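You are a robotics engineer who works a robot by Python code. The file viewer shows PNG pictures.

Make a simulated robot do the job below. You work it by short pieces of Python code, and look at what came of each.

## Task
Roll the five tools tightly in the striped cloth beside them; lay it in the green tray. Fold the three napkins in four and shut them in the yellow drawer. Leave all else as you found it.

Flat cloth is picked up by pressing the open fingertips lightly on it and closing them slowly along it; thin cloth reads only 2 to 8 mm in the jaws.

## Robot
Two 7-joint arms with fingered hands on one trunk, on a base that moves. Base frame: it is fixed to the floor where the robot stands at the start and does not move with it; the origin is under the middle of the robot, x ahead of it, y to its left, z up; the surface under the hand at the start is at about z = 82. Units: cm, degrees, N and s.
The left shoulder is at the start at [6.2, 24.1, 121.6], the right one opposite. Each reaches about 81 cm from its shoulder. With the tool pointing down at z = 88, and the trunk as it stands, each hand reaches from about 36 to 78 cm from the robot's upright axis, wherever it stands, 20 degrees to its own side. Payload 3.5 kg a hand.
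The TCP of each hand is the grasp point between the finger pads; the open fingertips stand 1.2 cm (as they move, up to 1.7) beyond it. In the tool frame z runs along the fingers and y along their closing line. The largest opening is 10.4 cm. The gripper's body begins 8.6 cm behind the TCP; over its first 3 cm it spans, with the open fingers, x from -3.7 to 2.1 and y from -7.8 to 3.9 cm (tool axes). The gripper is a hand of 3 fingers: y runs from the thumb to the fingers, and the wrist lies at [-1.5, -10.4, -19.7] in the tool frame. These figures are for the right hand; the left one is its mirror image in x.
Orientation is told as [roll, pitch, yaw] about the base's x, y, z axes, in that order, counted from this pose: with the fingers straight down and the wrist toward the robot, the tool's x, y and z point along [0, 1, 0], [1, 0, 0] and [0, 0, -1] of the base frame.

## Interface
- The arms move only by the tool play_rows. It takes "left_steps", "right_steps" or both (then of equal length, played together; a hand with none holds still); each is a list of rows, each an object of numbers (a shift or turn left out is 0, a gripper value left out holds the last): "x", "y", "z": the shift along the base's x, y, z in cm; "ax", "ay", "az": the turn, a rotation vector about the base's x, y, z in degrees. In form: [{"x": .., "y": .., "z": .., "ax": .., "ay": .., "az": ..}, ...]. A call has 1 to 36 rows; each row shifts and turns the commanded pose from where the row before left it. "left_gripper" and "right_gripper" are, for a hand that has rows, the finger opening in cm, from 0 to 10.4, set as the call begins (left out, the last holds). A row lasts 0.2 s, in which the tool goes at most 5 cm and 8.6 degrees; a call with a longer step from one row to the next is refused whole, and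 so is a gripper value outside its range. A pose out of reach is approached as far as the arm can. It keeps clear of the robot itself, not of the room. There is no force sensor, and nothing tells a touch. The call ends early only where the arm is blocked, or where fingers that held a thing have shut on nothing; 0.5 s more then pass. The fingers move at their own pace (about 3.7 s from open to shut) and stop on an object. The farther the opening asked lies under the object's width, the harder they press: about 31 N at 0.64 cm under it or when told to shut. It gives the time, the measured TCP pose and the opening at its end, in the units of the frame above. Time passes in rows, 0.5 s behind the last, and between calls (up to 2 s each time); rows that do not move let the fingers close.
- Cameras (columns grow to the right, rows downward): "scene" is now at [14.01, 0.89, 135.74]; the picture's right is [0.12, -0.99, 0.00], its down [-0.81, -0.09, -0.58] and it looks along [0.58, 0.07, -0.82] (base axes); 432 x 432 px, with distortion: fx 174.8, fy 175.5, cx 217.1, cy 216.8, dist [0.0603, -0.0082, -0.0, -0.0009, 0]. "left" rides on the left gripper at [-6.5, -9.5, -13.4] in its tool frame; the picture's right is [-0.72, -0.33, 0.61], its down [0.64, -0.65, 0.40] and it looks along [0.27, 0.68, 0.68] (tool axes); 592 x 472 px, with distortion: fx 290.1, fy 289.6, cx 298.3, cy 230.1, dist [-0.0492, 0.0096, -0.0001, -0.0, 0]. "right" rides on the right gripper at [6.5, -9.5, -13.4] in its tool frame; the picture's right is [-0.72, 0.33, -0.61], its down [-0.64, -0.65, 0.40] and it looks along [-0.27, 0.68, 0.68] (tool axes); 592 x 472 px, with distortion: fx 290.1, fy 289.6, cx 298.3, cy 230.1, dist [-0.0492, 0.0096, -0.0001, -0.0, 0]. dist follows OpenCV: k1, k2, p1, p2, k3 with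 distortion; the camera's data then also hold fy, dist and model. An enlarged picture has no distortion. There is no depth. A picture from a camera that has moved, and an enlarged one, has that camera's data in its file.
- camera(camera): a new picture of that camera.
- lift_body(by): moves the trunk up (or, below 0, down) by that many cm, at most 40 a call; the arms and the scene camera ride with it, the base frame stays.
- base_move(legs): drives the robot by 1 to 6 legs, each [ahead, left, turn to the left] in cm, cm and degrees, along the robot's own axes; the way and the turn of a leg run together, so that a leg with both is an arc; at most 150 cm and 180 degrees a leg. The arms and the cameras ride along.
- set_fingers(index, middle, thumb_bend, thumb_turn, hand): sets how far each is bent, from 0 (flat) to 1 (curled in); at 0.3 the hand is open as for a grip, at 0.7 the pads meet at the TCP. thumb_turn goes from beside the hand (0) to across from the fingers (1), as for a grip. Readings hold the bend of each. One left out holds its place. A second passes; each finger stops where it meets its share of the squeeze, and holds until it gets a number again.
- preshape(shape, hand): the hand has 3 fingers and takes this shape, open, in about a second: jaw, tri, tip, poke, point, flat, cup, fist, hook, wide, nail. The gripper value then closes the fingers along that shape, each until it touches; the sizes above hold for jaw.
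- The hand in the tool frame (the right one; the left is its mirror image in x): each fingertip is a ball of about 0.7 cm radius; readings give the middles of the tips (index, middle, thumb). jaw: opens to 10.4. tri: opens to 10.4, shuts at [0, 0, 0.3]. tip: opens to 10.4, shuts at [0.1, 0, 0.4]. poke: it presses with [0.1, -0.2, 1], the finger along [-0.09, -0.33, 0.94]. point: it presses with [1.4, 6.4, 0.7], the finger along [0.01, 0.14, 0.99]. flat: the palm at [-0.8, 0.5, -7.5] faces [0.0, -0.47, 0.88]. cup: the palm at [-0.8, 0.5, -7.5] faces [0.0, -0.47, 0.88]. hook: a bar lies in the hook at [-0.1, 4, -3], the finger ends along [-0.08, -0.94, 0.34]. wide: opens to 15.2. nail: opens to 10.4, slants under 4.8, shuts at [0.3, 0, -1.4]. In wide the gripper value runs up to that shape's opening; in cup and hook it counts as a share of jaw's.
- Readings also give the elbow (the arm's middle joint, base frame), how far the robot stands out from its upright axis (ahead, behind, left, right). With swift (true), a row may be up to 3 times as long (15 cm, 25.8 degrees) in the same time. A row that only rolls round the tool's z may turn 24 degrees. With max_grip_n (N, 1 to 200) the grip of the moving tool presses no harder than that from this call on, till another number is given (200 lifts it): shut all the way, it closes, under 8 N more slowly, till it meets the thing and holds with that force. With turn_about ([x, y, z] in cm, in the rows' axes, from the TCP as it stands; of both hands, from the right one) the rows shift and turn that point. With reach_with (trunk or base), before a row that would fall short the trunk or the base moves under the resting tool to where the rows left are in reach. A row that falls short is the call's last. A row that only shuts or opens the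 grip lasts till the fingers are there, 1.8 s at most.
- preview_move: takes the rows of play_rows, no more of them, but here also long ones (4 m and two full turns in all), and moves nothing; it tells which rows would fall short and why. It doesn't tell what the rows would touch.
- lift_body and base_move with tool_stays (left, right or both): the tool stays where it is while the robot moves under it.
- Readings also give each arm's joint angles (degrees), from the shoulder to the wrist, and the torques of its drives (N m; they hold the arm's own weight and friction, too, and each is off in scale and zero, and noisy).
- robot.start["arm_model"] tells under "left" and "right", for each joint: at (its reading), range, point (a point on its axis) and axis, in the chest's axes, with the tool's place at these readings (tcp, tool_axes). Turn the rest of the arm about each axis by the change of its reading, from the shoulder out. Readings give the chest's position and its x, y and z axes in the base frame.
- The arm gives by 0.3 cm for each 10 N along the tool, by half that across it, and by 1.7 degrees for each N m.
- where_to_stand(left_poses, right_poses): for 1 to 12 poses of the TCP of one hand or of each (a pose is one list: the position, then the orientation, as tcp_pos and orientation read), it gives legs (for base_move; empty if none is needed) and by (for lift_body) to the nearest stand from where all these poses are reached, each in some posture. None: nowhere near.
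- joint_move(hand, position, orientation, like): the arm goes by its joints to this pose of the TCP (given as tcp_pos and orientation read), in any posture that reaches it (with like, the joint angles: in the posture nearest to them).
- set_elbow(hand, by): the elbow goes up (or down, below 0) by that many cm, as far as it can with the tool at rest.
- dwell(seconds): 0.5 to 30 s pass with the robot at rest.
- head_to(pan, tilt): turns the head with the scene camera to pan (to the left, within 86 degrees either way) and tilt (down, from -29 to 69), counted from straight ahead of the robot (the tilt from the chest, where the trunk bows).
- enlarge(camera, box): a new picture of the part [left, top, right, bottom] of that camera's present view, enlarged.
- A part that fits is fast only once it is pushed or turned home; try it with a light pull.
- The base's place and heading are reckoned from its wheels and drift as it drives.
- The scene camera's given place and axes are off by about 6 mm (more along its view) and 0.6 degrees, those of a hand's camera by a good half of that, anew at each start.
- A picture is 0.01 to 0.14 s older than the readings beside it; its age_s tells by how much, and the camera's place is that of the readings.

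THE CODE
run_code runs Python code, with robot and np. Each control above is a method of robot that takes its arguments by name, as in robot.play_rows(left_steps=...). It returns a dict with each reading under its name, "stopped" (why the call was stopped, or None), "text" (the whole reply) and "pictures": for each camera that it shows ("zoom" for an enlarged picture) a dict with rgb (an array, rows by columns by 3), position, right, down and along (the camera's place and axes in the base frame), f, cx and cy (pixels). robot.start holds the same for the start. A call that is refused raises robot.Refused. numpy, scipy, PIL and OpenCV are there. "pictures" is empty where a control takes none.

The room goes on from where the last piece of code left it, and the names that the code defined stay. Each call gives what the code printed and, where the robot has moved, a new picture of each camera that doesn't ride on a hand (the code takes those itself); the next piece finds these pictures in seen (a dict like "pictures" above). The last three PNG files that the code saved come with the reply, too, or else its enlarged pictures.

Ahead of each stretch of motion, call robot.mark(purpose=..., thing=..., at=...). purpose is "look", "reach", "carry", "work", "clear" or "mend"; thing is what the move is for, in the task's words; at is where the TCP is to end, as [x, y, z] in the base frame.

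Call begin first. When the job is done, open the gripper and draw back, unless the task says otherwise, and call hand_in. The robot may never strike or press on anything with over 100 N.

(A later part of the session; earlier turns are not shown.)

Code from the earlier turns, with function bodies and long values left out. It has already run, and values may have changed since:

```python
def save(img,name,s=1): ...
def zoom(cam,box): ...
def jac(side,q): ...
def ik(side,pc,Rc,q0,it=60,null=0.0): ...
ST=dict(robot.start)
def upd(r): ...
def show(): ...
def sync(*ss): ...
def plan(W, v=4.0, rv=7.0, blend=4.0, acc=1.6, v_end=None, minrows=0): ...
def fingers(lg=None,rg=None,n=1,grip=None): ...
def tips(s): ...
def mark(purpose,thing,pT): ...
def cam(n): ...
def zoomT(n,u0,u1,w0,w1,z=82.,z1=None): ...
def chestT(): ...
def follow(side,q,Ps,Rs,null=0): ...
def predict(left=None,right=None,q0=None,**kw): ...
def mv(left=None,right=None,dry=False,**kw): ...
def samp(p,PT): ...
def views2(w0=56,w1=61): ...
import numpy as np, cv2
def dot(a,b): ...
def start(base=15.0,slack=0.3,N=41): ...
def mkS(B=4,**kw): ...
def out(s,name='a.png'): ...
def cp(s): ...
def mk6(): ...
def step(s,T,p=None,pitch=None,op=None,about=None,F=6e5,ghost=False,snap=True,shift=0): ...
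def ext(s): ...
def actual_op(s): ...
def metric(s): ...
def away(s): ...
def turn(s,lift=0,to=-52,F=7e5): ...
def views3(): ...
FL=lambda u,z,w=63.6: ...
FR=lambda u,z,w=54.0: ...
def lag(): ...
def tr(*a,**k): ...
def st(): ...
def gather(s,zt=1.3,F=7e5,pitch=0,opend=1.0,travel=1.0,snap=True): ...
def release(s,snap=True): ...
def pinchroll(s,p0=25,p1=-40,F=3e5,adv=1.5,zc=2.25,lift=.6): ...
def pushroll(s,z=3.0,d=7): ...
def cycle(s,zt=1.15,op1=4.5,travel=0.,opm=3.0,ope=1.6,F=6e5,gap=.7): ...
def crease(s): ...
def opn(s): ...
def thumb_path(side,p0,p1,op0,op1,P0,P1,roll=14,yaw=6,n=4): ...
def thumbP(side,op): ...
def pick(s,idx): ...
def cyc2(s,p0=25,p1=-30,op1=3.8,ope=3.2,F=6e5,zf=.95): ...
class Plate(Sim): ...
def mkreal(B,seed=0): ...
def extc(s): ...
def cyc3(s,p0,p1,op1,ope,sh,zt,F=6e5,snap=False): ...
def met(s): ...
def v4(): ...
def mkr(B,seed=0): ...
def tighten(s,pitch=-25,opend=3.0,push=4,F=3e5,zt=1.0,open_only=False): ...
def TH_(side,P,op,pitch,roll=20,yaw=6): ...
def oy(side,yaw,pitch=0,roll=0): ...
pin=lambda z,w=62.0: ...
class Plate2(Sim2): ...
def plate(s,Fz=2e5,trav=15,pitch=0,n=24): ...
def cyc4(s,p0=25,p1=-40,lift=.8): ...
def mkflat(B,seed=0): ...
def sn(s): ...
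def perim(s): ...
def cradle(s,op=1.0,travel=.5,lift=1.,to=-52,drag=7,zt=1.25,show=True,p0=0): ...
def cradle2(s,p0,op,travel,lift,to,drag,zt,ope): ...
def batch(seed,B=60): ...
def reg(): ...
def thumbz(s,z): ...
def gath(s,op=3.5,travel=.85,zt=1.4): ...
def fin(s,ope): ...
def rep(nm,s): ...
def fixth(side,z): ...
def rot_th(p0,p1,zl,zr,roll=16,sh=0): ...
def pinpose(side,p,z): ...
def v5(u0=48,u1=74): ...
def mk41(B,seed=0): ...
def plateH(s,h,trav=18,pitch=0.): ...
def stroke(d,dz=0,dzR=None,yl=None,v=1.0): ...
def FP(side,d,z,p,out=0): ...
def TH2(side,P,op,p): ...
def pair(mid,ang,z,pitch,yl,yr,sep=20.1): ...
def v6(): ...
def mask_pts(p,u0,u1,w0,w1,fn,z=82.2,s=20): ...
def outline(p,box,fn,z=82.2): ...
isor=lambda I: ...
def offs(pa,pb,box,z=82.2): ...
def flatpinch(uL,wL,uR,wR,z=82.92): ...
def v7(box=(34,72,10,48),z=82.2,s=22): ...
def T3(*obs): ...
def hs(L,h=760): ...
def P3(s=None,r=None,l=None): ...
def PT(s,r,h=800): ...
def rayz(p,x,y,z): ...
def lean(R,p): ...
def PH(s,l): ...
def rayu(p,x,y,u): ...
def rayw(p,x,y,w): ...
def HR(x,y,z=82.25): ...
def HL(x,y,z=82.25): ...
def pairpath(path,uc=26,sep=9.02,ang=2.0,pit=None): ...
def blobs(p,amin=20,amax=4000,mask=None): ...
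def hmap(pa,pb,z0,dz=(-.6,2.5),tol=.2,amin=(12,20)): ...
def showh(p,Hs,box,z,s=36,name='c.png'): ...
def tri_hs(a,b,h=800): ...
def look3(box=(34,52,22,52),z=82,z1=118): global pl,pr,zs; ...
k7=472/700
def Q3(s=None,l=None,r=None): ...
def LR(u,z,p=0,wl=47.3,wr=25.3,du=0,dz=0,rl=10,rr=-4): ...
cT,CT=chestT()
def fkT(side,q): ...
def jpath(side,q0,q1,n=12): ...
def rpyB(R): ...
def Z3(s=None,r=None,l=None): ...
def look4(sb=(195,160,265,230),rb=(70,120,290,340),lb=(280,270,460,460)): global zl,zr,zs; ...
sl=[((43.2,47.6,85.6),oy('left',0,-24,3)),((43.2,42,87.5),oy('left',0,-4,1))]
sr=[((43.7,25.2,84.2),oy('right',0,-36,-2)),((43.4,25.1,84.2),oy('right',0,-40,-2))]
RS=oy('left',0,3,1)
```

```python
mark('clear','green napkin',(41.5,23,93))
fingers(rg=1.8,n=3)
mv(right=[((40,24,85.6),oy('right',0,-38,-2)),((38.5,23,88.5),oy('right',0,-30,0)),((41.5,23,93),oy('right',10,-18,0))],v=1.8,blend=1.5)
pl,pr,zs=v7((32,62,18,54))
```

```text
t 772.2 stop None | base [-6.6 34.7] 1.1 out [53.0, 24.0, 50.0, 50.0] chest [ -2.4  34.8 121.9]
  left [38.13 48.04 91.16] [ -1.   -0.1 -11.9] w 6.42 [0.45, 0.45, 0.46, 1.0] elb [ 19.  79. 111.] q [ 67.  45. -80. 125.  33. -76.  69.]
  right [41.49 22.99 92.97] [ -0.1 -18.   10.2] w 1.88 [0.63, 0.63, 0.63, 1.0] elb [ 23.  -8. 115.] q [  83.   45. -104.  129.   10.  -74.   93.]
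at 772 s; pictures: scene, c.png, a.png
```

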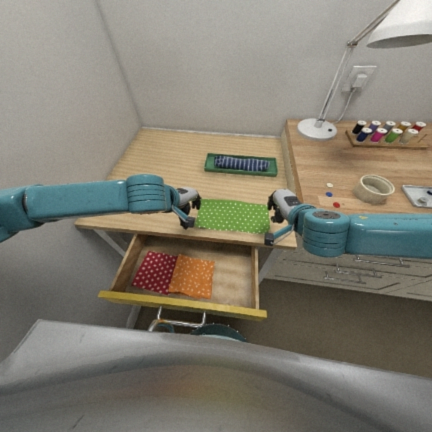

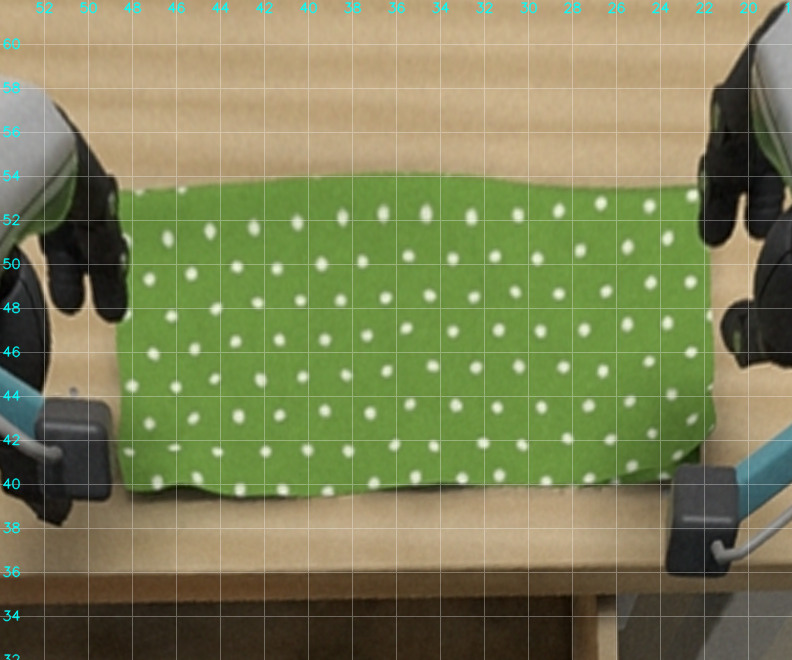

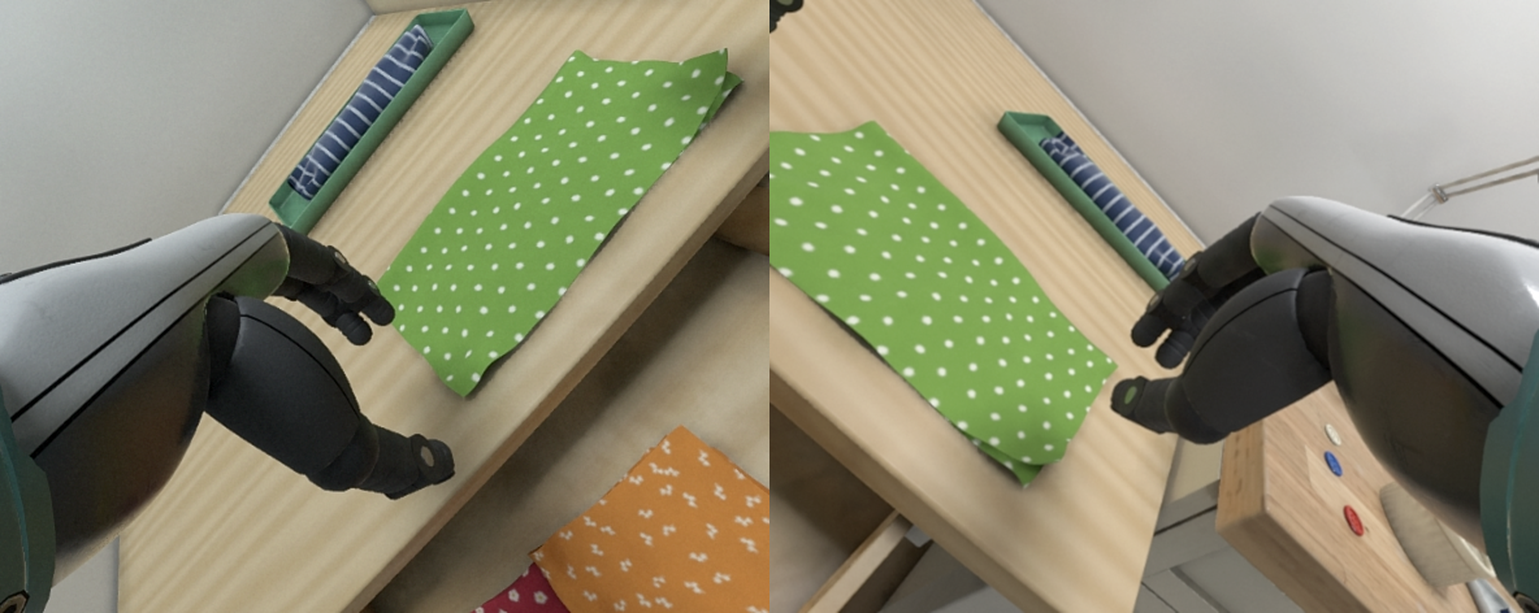

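```python
pn=np.array([42.1,35.25]);pf=np.array([51.1,35.1]);ang=-.5
RL=oy('left',-90+ang,-.3,1);RR=oy('right',90+ang,-.3,1)
sl=[((40.5,43.5,92),oy('left',-58,-4,2)),((*pn,88.5),RL),((*pn,84.6),RL)]
sr=[((48,28,92.5),oy('right',58,-8,0)),((*pf,88.5),RR),((*pf,84.6),RR)]
r=mv(sl+[((*pn,82.9),RL)],sr+[((*pf,82.9),RR)],dry=True)
if 'every row is in reach' in r['text']:
    mark('reach','green napkin',(*pf,82.95))
    mv(sl,sr,lg=4.8,rg=4.8,v=3)
    print(tips('left').round(2),tips('right').round(2))
    pl,pr,zs=v7((34,62,18,54))
```

```text
left q [ 72.  18. -87.  71.  98. -51. -50.] elb end [ 26.  66. 109.] max w 79.2 min z 109.5 err 0.0
right q [  87.   -6. -147.   25.    5.   54.   89.] elb end [ 29.  16. 114.] max w 16.3 min z 114.3 err 2.8
16 rows: every row is in reach
left fingertips at the last pose, as now bent (base frame): [[52.0, 1.9, 82.6], [53.5, 1.0, 82.6], [57.1, 8.1, 82.7]]
right fingertips at the last pose, as now bent (base frame): [[62.4, 1.3, 82.5], [63.8, 0.4, 82.5], [61.0, -1.7, 82.6]]
t 776.1 stop None | base [-6.6 34.7] 1.1 out [64.0, 24.0, 38.0, 30.0] chest [ -2.4  34.8 122. ]
  left [42.27 35.26 84.7 ] [ -1.   -0.6 -90.6] w 4.82 [0.51, 0.51, 0.52, 1.0] elb [ 26.  66. 110.] q [ 73.  19. -86.  73.  98. -53. -48.]
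  right [51.1  35.06 84.56] [ 1.  -0.4 89.3] w 4.69 [0.52, 0.52, 0.52, 1.0] elb [ 30.  14. 116.] q [  89.   -2. -132.   32.  -13.   51.   95.]
[[41.69 32.11 84.33]
 [43.34 32.13 84.31]
 [42.24 38.51 84.4 ]] [[50.46 38.19 84.22]
 [52.28 38.2  84.12]
 [51.02 31.86 84.19]]
at 776 s; pictures: scene, c.png, a.png
```

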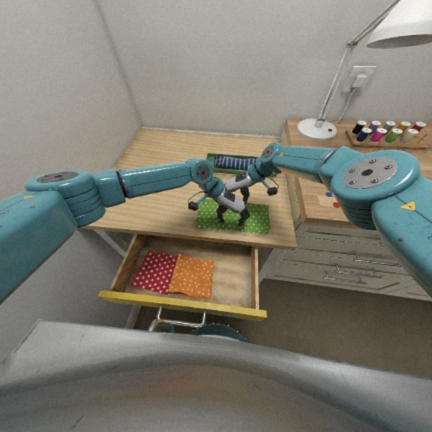

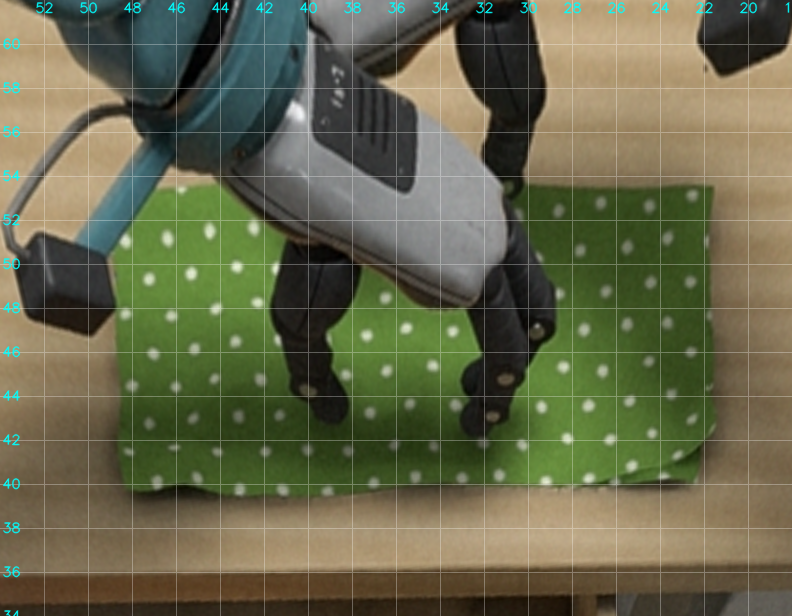

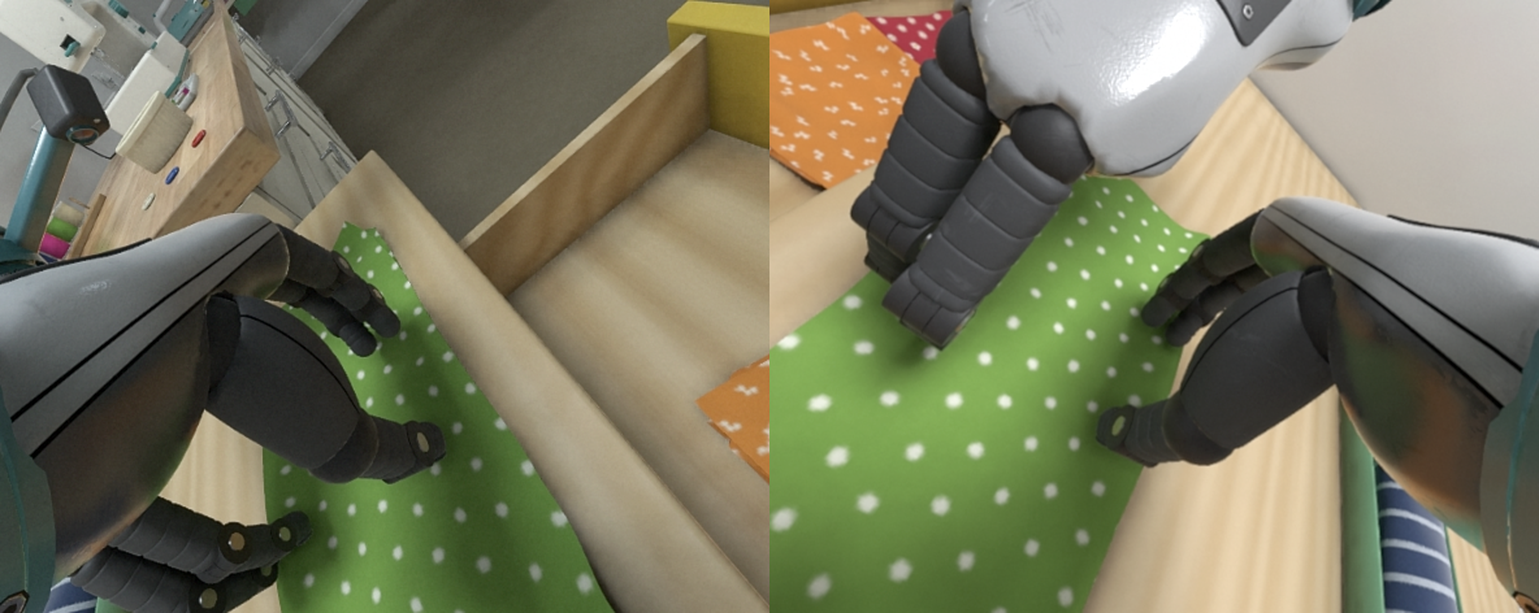

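```python
s0l=[((*pn,82.9),RL),((*pn,94),RL),((41.5,35.2,98.2),RL)];s0r=[((*pf,82.9),RR),((*pf,94),RR),((50.5,35.2,98.2),RR)]
a,b=pairpath([(33,98),(31,91),(30,84),(30,81.8),(33,81.2),(36,79),(38.5,75.5),(40,72.4)],uc=26.4,pit=[0,0,0,0,2,6,9,12])
o=predict(s0l+a,s0r+b,v=2.5)
pl_=plan({'left':s0l+a,'right':s0r+b},v=2.5)
for s in ('left','right'):
    q=ST[s+'_joint angles'];Xs,Rr=pl_[s]
    for i,(X,Rm) in enumerate(zip(Xs,Rr.as_matrix())):
        q,E=follow(s,q,[X],[Rm])
        if i%2==0: print(s,X.round(),q.round(),E[0].round(1))
r=mv(s0l+a,s0r+b,dry=True,v=2.5)
```

```text
left [42. 35. 85.] [ 73.  19. -86.  73.  97. -52. -47.] [ 26.   66.4 110.    0. ]
left [42. 35. 86.] [ 74.  19. -86.  75.  97. -53. -46.] [ 26.2  66.7 110.6   0. ]
left [42. 35. 91.] [ 79.  21. -84.  80.  98. -56. -41.] [ 26.8  67.7 113.1   0. ]
left [42. 35. 96.] [ 84.  23. -83.  84. 100. -60. -36.] [ 27.2  68.3 115.5   0. ]
left [38. 35. 98.] [ 86.  26. -83.  96.  97. -59. -26.] [ 26.9  70.  116.9   0. ]
left [33. 34. 98.] [ 87.  29. -86. 108.  90. -56. -14.] [ 26.3  71.4 117.1   0. ]
left [28. 34. 98.] [ 87.  30. -88. 120.  82. -55.  -0.] [ 26.1  71.9 117.3   0. ]
left [23. 33. 97.] [ 86.  29. -90. 129.  72. -56.  13.] [ 26.3  71.3 116.7   0. ]
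left [22. 31. 93.] [ 81.  26. -94. 128.  62. -54.  17.] [ 26.2  69.8 113.8   0. ]
left [22. 30. 88.] [ 75.  23. -98. 123.  55. -51.  16.] [ 25.6  68.7 110.8   0. ]
left [22. 30. 83.] [  70.   22. -102.  116.   50.  -47.   14.] [ 24.6  67.9 108.1   0. ]
left [22. 33. 81.] [  67.   30. -104.  117.   47.  -39.    9.] [ 22.5  71.8 107.4   0. ]
left [22. 37. 77.] [  64.   37. -109.  114.   47.  -25.    1.] [ 20.   75.3 107.2   0. ]
left [22. 39. 73.] [  64.   38. -116.  106.   51.  -10.   -7.] [ 19.3  76.  107.    0. ]
right [51. 35. 85.] [  89.   -2. -132.   32.  -13.   51.   95.] [ 29.5  14.3 115.8   0. ]
right [51. 35. 86.] [  91.   -1. -133.   35.  -13.   50.   96.] [ 29.8  13.7 117.    0. ]
right [51. 35. 91.] [ 100.    2. -133.   45.  -13.   49.  101.] [ 30.3  12.1 121.3   0. ]
right [51. 35. 96.] [ 107.    4. -133.   51.  -13.   50.  104.] [ 30.1  11.1 125.1   0. ]
right [47. 35. 98.] [ 115.   10. -134.   70.  -13.   42.  108.] [ 29.2   8.3 129.5   0. ]
right [42. 34. 98.] [ 121.   14. -136.   87.  -14.   32.  111.] [ 28.    6.1 132.3   0. ]
right [37. 34. 98.] [ 127.   16. -139.  101.  -15.   23.  113.] [ 26.8   4.7 134.6   0. ]
right [32. 33. 97.] [ 130.   17. -141.  114.  -16.   15.  114.] [ 25.8   4.1 136.2   0. ]
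right [31. 32. 93.] [ 125.   18. -144.  116.  -19.    8.  111.] [ 26.9   3.6 133.6   0. ]
right [31. 31. 88.] [ 117.   19. -145.  113.  -22.    5.  108.] [ 28.3   3.2 129.6   0. ]
right [31. 30. 83.] [ 108.   19. -145.  108.  -24.    3.  105.] [ 29.1   3.  125.2   0. ]
right [31. 34. 81.] [ 105.    8. -146.  102.  -21.    1.  108.] [ 30.1   8.6 123.9   0. ]
right [31. 37. 77.] [ 102.   -5. -147.   92.  -17.    1.  114.] [ 29.9  15.4 122.3   2.7]
right [31. 40. 73.] [  97.  -14. -147.   81.  -23.    3.  124.] [ 28.8  20.  119.3   6.3]
left q [  64.   38. -119.  104.   53.   -6.   -8.] elb end [ 20.  76. 107.] max w 76.0 min z 107.0 err 0.0
right q [  95.  -15. -147.   79.  -31.    5.  133.] elb end [ 29.  21. 118.] max w 20.5 min z 114.8 err 6.4
27 rows: every row is in reach
left fingertips at the last pose, as now bent (base frame): [[38.5, 18.0, 72.8], [39.9, 16.9, 72.8], [42.4, 22.8, 71.5]]
right fingertips at the last pose, as now bent (base frame): [[49.3, 18.3, 71.3], [50.7, 17.4, 71.3], [46.4, 12.8, 72.7]]
at 776 s; pictures: scene
```

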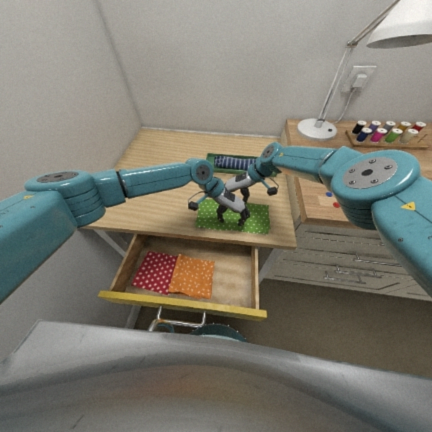

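```python
def scan(side,pos,R,q):
    out=[];q=np.array(q,float);pc=CT.T@(np.array(pos)-cT);Rc=CT.T@R
    q,e,P=ik(side,pc,Rc,q,it=100)
    for sgn in (1,):
        qq=q.copy()
        for i in range(400):
            p,R_,P,J=jac(side,qq);n=np.linalg.svd(J)[2][-1]
            if i==0: n=n*np.sign(n[2])*sgn
            else: n=n*np.sign(n@nprev)
            nprev=n;qq,e,P=ik(side,pc,Rc,qq+n*1.0,it=10)
            if e>.3: break
            if i%25==0: out.append((qq.round().astype(int).tolist(),(CT@P[3]+cT).round().astype(int).tolist()))
    return out
cT,CT=chestT()
for nm,pos,R_,q in [('pinch',(51.1,35.1,83),RR,ST['right_joint angles']),('hang',b[2][0],b[2][1],[108,19,-145,108,-24,3,105]),('mid',b[5][0],b[5][1],[102,-5,-140,92,-40,5,125]),('end',b[-1][0],b[-1][1],[90,-14,-135,81,-70,10,170])]:
    print(nm)
    for o in scan('right',pos,R_,q)[:10]: print('  ',o)
```

```text
pinch
   ([85, -4, -132, 26, -14, 53, 94], [29, 15, 114])
   ([82, -2, -116, 25, -32, 55, 98], [29, 15, 113])
   ([79, -1, -99, 25, -50, 58, 101], [28, 15, 112])
   ([75, -1, -83, 25, -68, 61, 104], [28, 15, 111])
   ([72, -2, -66, 25, -85, 65, 105], [28, 15, 110])
   ([69, -4, -48, 25, -103, 69, 104], [27, 15, 109])
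   ([66, -7, -31, 25, -120, 73, 103], [27, 16, 109])
   ([65, -10, -13, 25, -137, 76, 100], [26, 17, 109])
   ([65, -14, 4, 25, -154, 78, 97], [26, 18, 109])
   ([65, -17, 18, 25, -167, 79, 94], [26, 19, 109])
hang
   ([109, 19, -145, 108, -25, 4, 106], [29, 3, 126])
   ([108, 20, -144, 108, -43, 4, 123], [29, 2, 125])
   ([107, 22, -141, 108, -61, 6, 140], [29, 2, 125])
   ([103, 27, -135, 108, -78, 13, 153], [28, 0, 123])
   ([93, 33, -121, 108, -90, 24, 157], [27, -3, 118])
   ([80, 38, -105, 108, -96, 36, 156], [25, -5, 114])
   ([67, 39, -88, 108, -102, 47, 153], [22, -6, 109])
   ([53, 37, -71, 108, -107, 58, 150], [20, -5, 105])
   ([41, 32, -55, 108, -113, 70, 145], [17, -3, 100])
   ([31, 24, -41, 108, -120, 82, 139], [14, 1, 97])
mid
end
   ([91, -9, -145, 78, -75, 11, 168], [29, 18, 116])
   ([84, -2, -133, 78, -91, 21, 172], [29, 14, 113])
   ([75, 5, -118, 78, -102, 33, 169], [28, 11, 109])
   ([65, 9, -103, 78, -112, 44, 163], [25, 10, 105])
   ([54, 9, -86, 78, -121, 55, 157], [22, 9, 101])
   ([43, 7, -70, 78, -131, 64, 149], [19, 10, 98])
   ([33, 2, -55, 78, -141, 73, 139], [15, 12, 95])
   ([25, -5, -41, 78, -153, 79, 129], [11, 16, 94])
   ([19, -15, -27, 78, -165, 84, 118], [8, 20, 94])
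   ([19, -14, -28, 78, -164, 83, 119], [9, 19, 94])
at 776 s; pictures: none, as the robot has not moved
```

```python
for q0 in ([75,-1,-83,25,-68,61,104],[72,-2,-66,25,-85,65,105]):
    q=q0;Xs,Rr=pl_['right']
    for i,(X,Rm) in enumerate(zip(Xs,Rr.as_matrix())):
        q,E=follow('right',q,[X],[Rm])
        if i%4==0 or i==len(Xs)-1: print(X.round(),q.round(),E[0].round(1))
    print()
```

```text
[51. 35. 85.] [ 77.   2. -84.  32. -69.  61. 108.] [ 28.5  12.9 111.7   0. ]
[51. 35. 91.] [ 82.   8. -84.  45. -69.  62. 118.] [ 29.4   9.8 114.6   0. ]
[47. 35. 98.] [ 90.  19. -85.  70. -71.  62. 135.] [ 29.4   4.3 118.3   0. ]
[37. 34. 98.] [ 91.  31. -90. 101. -80.  54. 155.] [ 27.4  -2.  119.    0. ]
[31. 32. 93.] [ 87.  38. -96. 116. -92.  47. 163.] [ 25.3  -5.2 117.1   0. ]
[31. 30. 83.] [  76.   38. -101.  108.  -98.   38.  155.] [ 24.   -5.1 112.3   0. ]
[31. 37. 77.] [  72.   18. -105.   92. -108.   41.  166.] [ 26.7   4.4 108.9   0. ]
[31. 40. 72.] [  68.    8. -107.   78. -109.   41.  165.] [ 26.1   9.9 106.4   0. ]

[51. 35. 85.] [ 72.   1. -67.  32. -86.  65. 109.] [ 27.9  13.3 110.3   0. ]
[51. 35. 91.] [ 76.   7. -67.  45. -86.  69. 120.] [ 28.7  10.4 112.1   0. ]
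[47. 35. 98.] [ 79.  16. -67.  70. -87.  73. 137.] [ 28.8   5.3 113.9   0. ]
[37. 34. 98.] [ 74.  29. -69. 101. -92.  69. 156.] [ 26.3  -0.9 112.2   0. ]
[31. 32. 93.] [  67.   37.  -72.  116. -101.   64.  161.] [ 23.1  -4.6 109.6   0. ]
[31. 30. 83.] [  57.   38.  -77.  108. -106.   54.  150.] [ 20.4  -5.1 105.9   0. ]
[31. 37. 77.] [  56.   19.  -83.   92. -118.   56.  158.] [ 22.7   3.8 102.9   0. ]
[31. 40. 72.] [  54.    9.  -87.   78. -121.   55.  157.] [ 22.4   9.1 101.4   0. ]
at 776 s; pictures: none, as the robot has not moved
```

```python
r=upd(robot.set_elbow(hand='right',by=-5.5));print(r['stopped']);sync('right');show()
```

```text
None
t 777.7 stop None | base [-6.6 34.7] 1.1 out [64.0, 24.0, 38.0, 30.0] chest [ -2.4  34.8 122. ]
  left [42.25 35.26 84.71] [ -1.   -0.6 -90.6] w 4.82 [0.51, 0.51, 0.52, 1.0] elb [ 26.  66. 110.] q [ 73.  19. -86.  73.  98. -52. -48.]
  right [51.09 35.09 84.53] [ 1.1 -0.4 89.3] w 4.69 [0.52, 0.52, 0.52, 1.0] elb [ 28.  13. 111.] q [ 75.   2. -76.  32. -76.  62. 109.]
at 778 s; pictures: scene
```

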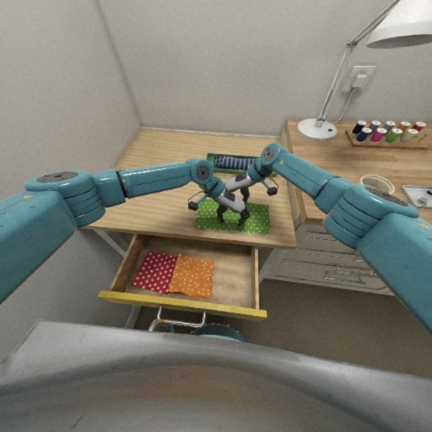

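```python
mv([((*pn,82.85),RL)],[((*pf,82.95),RR)],v=1,quiet=True)
mark('work','green napkin',(*pf,98.5))
fingers(lg=0,rg=0,n=12,grip=7);show()
mv([((*pn,87),RL)],[((*pf,87),RR)],v=1.2,grip=10)
pl,pr,zs=v7((34,62,18,54))
```

```text
t 783.5 stop None | base [-6.6 34.7] 1.1 out [64.0, 24.0, 37.0, 30.0] chest [ -2.5  34.8 122. ]
  left [42.42 35.19 83.33] [ -0.7  -0.7 -90.5] w 0.0 [0.71, 0.7, 0.68, 1.0] elb [ 26.  66. 109.] q [ 71.  18. -85.  70.  97. -52. -50.]
  right [51.13 35.19 83.3 ] [ 0.9 -0.3 89.8] w 0.0 [0.7, 0.71, 0.68, 1.0] elb [ 28.  15. 111.] q [ 74.  -2. -76.  24. -75.  63. 104.]
t 785.1 stop None | base [-6.6 34.7] 1.1 out [64.0, 24.0, 38.0, 31.0] chest [ -2.4  34.8 122. ]
  left [42.29 35.29 87.19] [ -1.   -0.6 -90.6] w 0.0 [0.7, 0.7, 0.7, 1.0] elb [ 26.  67. 111.] q [ 75.  20. -84.  76.  97. -55. -45.]
  right [51.1  35.16 87.05] [ 1.  -0.2 89.7] w 0.0 [0.7, 0.71, 0.7, 1.0] elb [ 29.  12. 112.] q [ 77.   5. -77.  38. -76.  63. 114.]
at 785 s; pictures: scene, c.png, a.png
```

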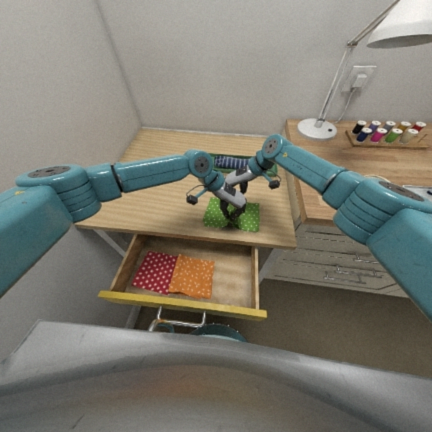

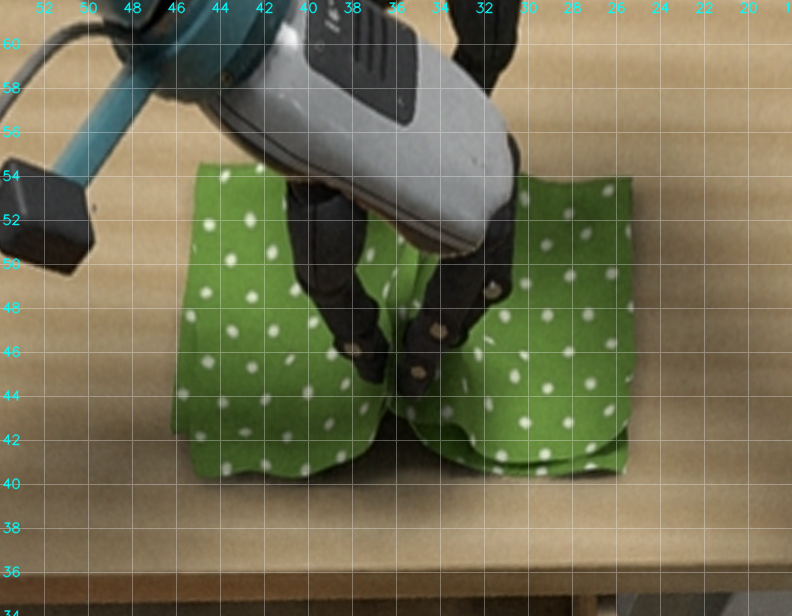

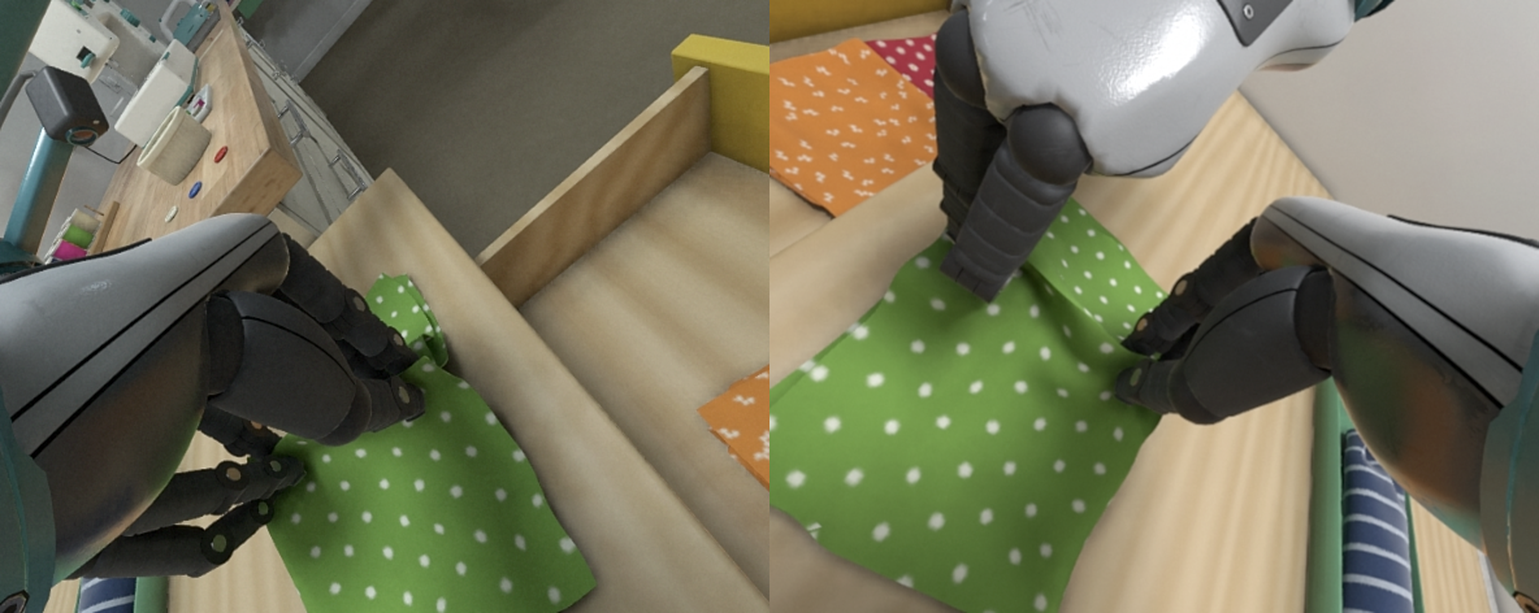

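```python
zl=zoom('left',[270,200,400,330]);zs=zoomT('scene',38,46,29,42,z=82,z1=87);zr=zoom('right',[0,150,200,350])
save(hs([zs,zl],800),'a.png');save(hs([zr],700),'b.png')
```

```text
at 785 s; pictures: a.png, b.png
```

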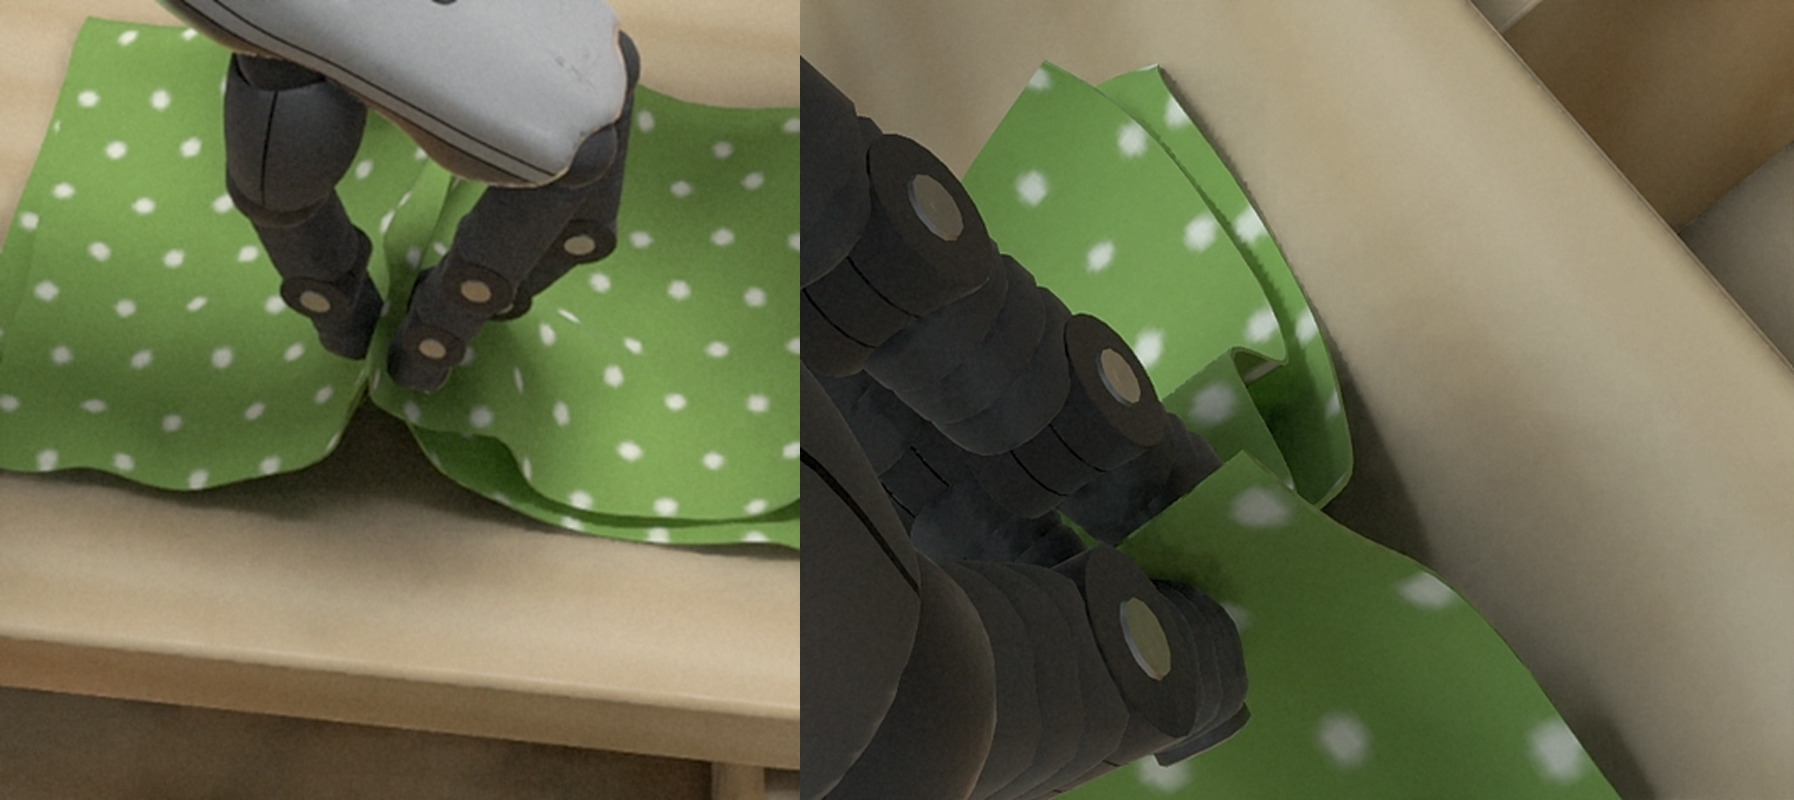

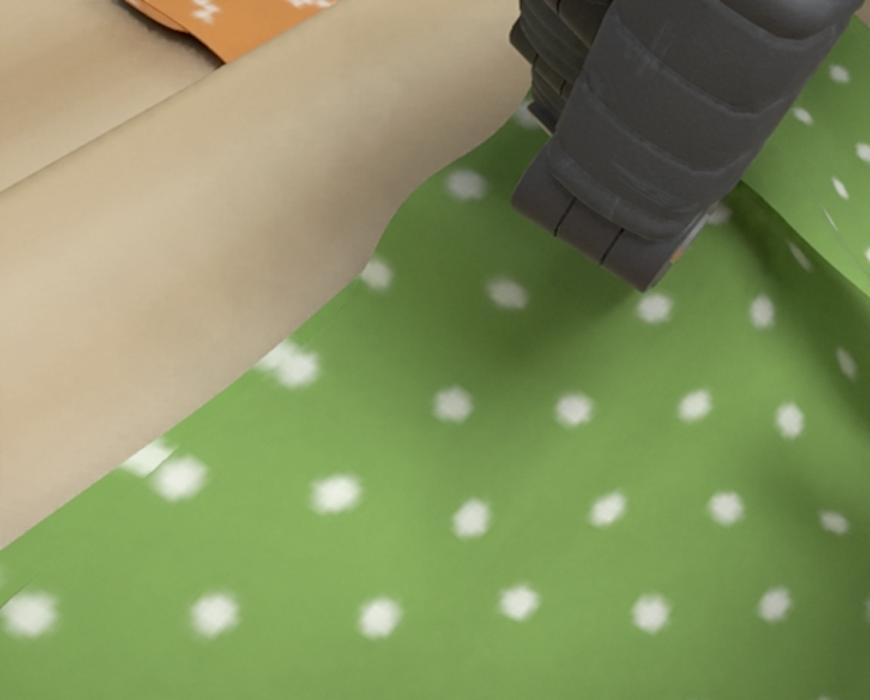

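```python
s0l=[((*pn,94),RL),((41.5,35.2,98.2),RL)];s0r=[((*pf,94),RR),((50.5,35.2,98.2),RR)]
a,b=pairpath([(34,98),(33.5,91),(33,84.6)],uc=26.4)
r=mv(s0l+a,s0r+b,dry=True,v=2.6)
mark('carry','green napkin',(31,33,84.6))
mv(s0l+a,s0r+b,v=2.6,hold=3)
pl=cam('left');pr=cam('right');zs=zoomT('scene',14,38,20,48,z=70.5,z1=86)
save(hs([zs],900),'a.png');save(hs([pl,pr],700),'b.png')
```

```text
left q [  70.   28. -100.  121.   51.  -48.   11.] elb end [ 24.  71. 109.] max w 72.6 min z 108.6 err 0.0
right q [  70.   34.  -92.  107. -103.   46.  159.] elb end [ 24.  -3. 110.] max w 11.5 min z 109.8 err 0.0
18 rows: every row is in reach
left fingertips at the last pose, as now bent (base frame): [[36.2, 14.6, 84.3], [37.5, 13.4, 84.2], [37.6, 15.3, 84.3]]
right fingertips at the last pose, as now bent (base frame): [[43.8, 10.2, 84.2], [45.4, 9.2, 84.2], [43.7, 8.7, 84.2]]
t 789.4 stop None | base [-6.6 34.7] 1.1 out [44.0, 24.0, 42.0, 44.0] chest [ -2.4  34.8 121.9]
  left [22.07 32.84 84.71] [ -0.3  -0.1 -88.3] w 0.0 [0.7, 0.7, 0.7, 1.0] elb [ 24.  71. 109.] q [  70.   28. -100.  121.   53.  -47.   10.]
  right [30.93 33.12 84.55] [ 0.   0.1 92.1] w 0.0 [0.7, 0.71, 0.69, 1.0] elb [ 23.  -3. 108.] q [  67.   34.  -87.  108. -105.   49.  158.]
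at 789 s; pictures: scene, a.png, b.png
```

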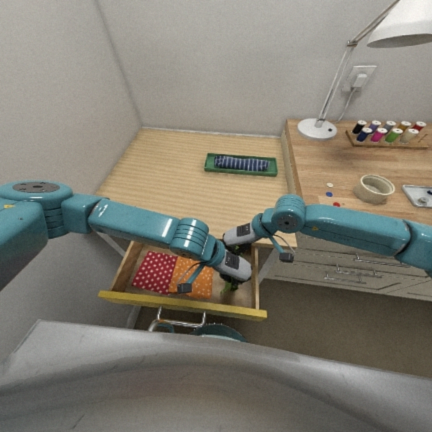

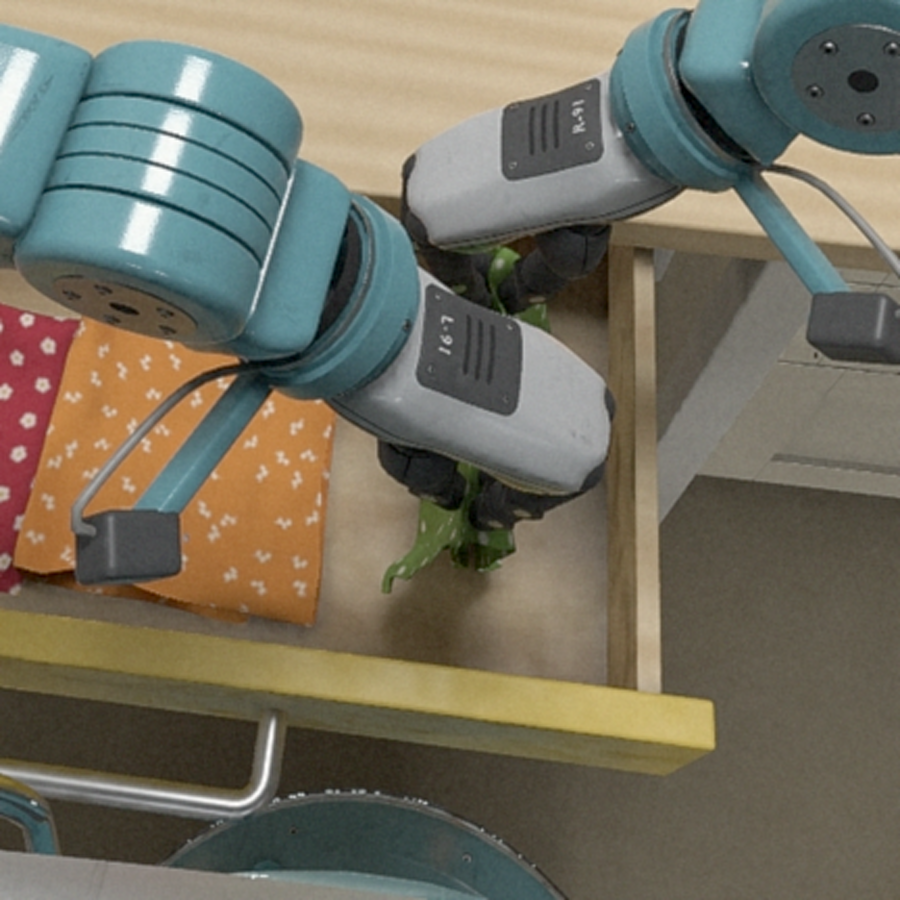

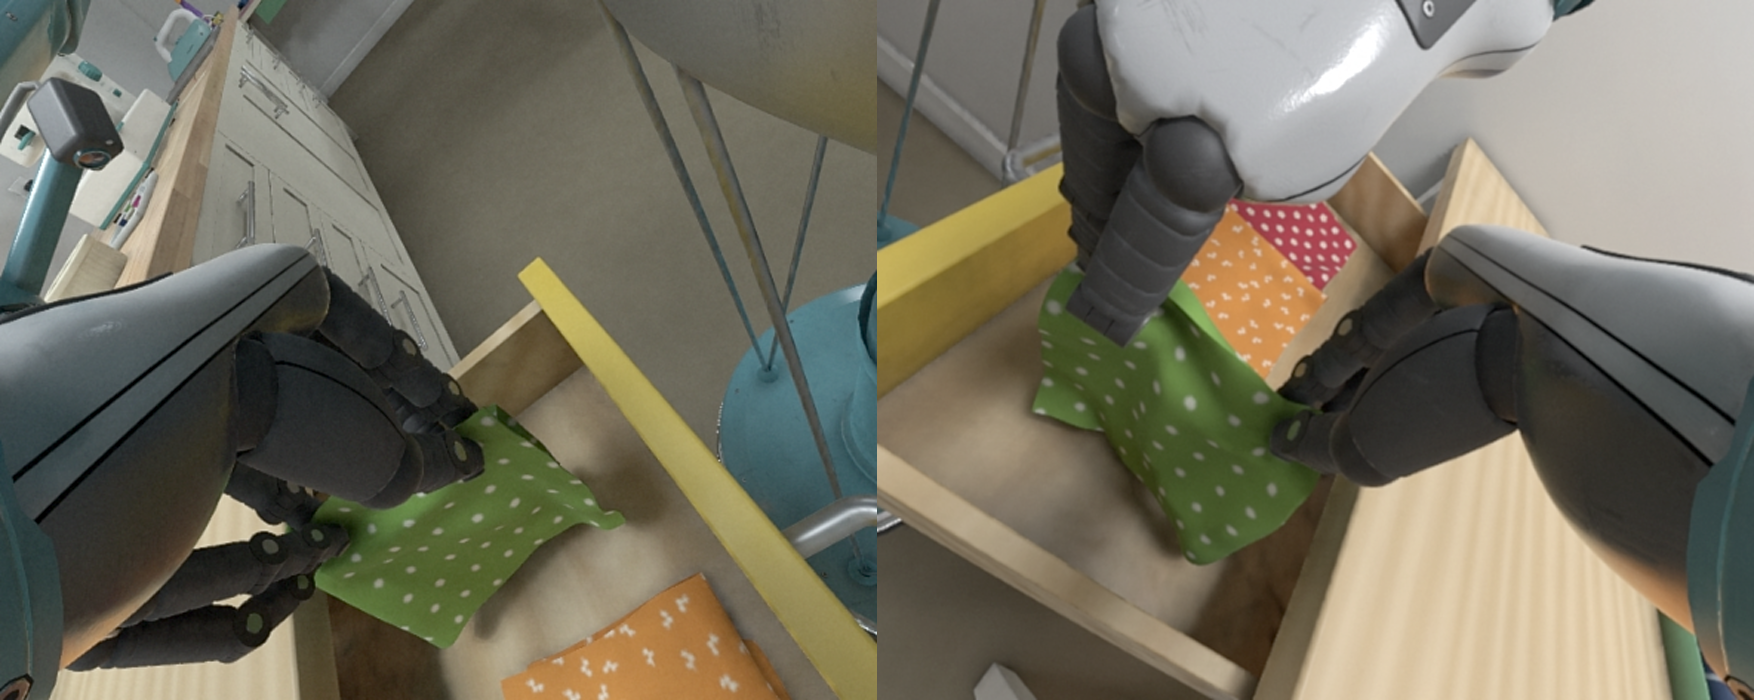

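```python
print('Lnear',Q3((386,591),(625,521),None));print('Rnear',Q3((513,550),None,(1033,408)));print('Rfar',Q3((546,305),None,(1200,563)))
print('Lfar',[rayw(pl,445*k7,648*k7,w) for w in (33,35,37)])
print('orange',[rayz(zs,x*432/900,y*432/900,70.8) for x,y in [(314,625),(333,415)]],rayz(pl,700*k7,574*k7,70.8),rayz(pl,503*k7,680*k7,70.8))
print('wall',[rayz(zs,x*432/900,y*432/900,70.5) for x,y in [(607,680),(609,300)]],[rayz(zs,x*432/900,y*432/900,78.3) for x,y in [(638,690),(634,250)]])
```

```text
Lnear (array([20.3, 36.5, 73.9]), array([0.05, 0.05]))
Rnear (array([22.4, 30.7, 74.9]), array([0.33, 0.33]))
Rfar (array([34.6, 29.8, 73.4]), array([0.79, 0.79]))
Lfar [array([51.6, 33. , 49.5]), array([43.7, 35. , 60.2]), array([35.7, 37. , 70.8])]
orange [array([19. , 39.7, 70.8]), array([29. , 40.3, 70.8])] [19.1 39.7 70.8] [32.3 39.9 70.8]
wall [array([18.5, 25.9, 70.5]), array([37.5, 26.2, 70.5])] [array([17. , 25.8, 78.3]), array([36.8, 26.2, 78.3])]
at 789 s; pictures: none, as the robot has not moved
```

```python
a,b=pairpath([(29.2,83.2),(29.2,81.2),(33,80.9),(37,80.2)],uc=25.8,pit=[0,2,4,6])
a2,b2=pairpath([(40,78.2),(43,75.5),(44.3,72.9)],uc=25.8,pit=[8,10,12])
r=mv(a+a2,b+b2,dry=True,v=1.3,blend=1.5)
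mark('carry','green napkin',(30,44.3,72.9))
mv(a,b,v=1.3,blend=1.5)
pl=cam('left');pr=cam('right');zs=zoomT('scene',14,38,20,48,z=70.5,z1=86)
save(hs([zs],900),'a.png');save(hs([pl,pr],700),'b.png')
```

```text
left q [  71.   43. -127.  107.   60.   -0.  -16.] elb end [ 19.  78. 110.] max w 79.0 min z 105.9 err 0.0
right q [  60.    2.  -95.   73. -117.   50.  163.] elb end [ 24.  13. 103.] max w 13.0 min z 103.3 err 0.0
19 rows: every row is in reach
left fingertips at the last pose, as now bent (base frame): [[41.8, 24.4, 72.7], [43.1, 23.1, 72.6], [43.2, 25.1, 72.4]]
right fingertips at the last pose, as now bent (base frame): [[49.4, 19.9, 72.5], [51.0, 18.9, 72.6], [49.3, 18.5, 72.9]]
t 792.1 stop None | base [-6.6 34.7] 1.1 out [43.0, 24.0, 47.0, 38.0] chest [ -2.4  34.8 121.9]
  left [21.36 36.84 80.34] [  0.1  -5.9 -88.4] w 0.0 [0.7, 0.7, 0.7, 1.0] elb [ 20.  76. 108.] q [  66.   38. -105.  120.   48.  -32.    2.]
  right [30.18 37.23 80.21] [ 0.   5.8 92.3] w 0.0 [0.7, 0.71, 0.69, 1.0] elb [ 25.   2. 106.] q [  65.   22.  -91.   98. -113.   52.  164.]
at 792 s; pictures: scene, a.png, b.png
```

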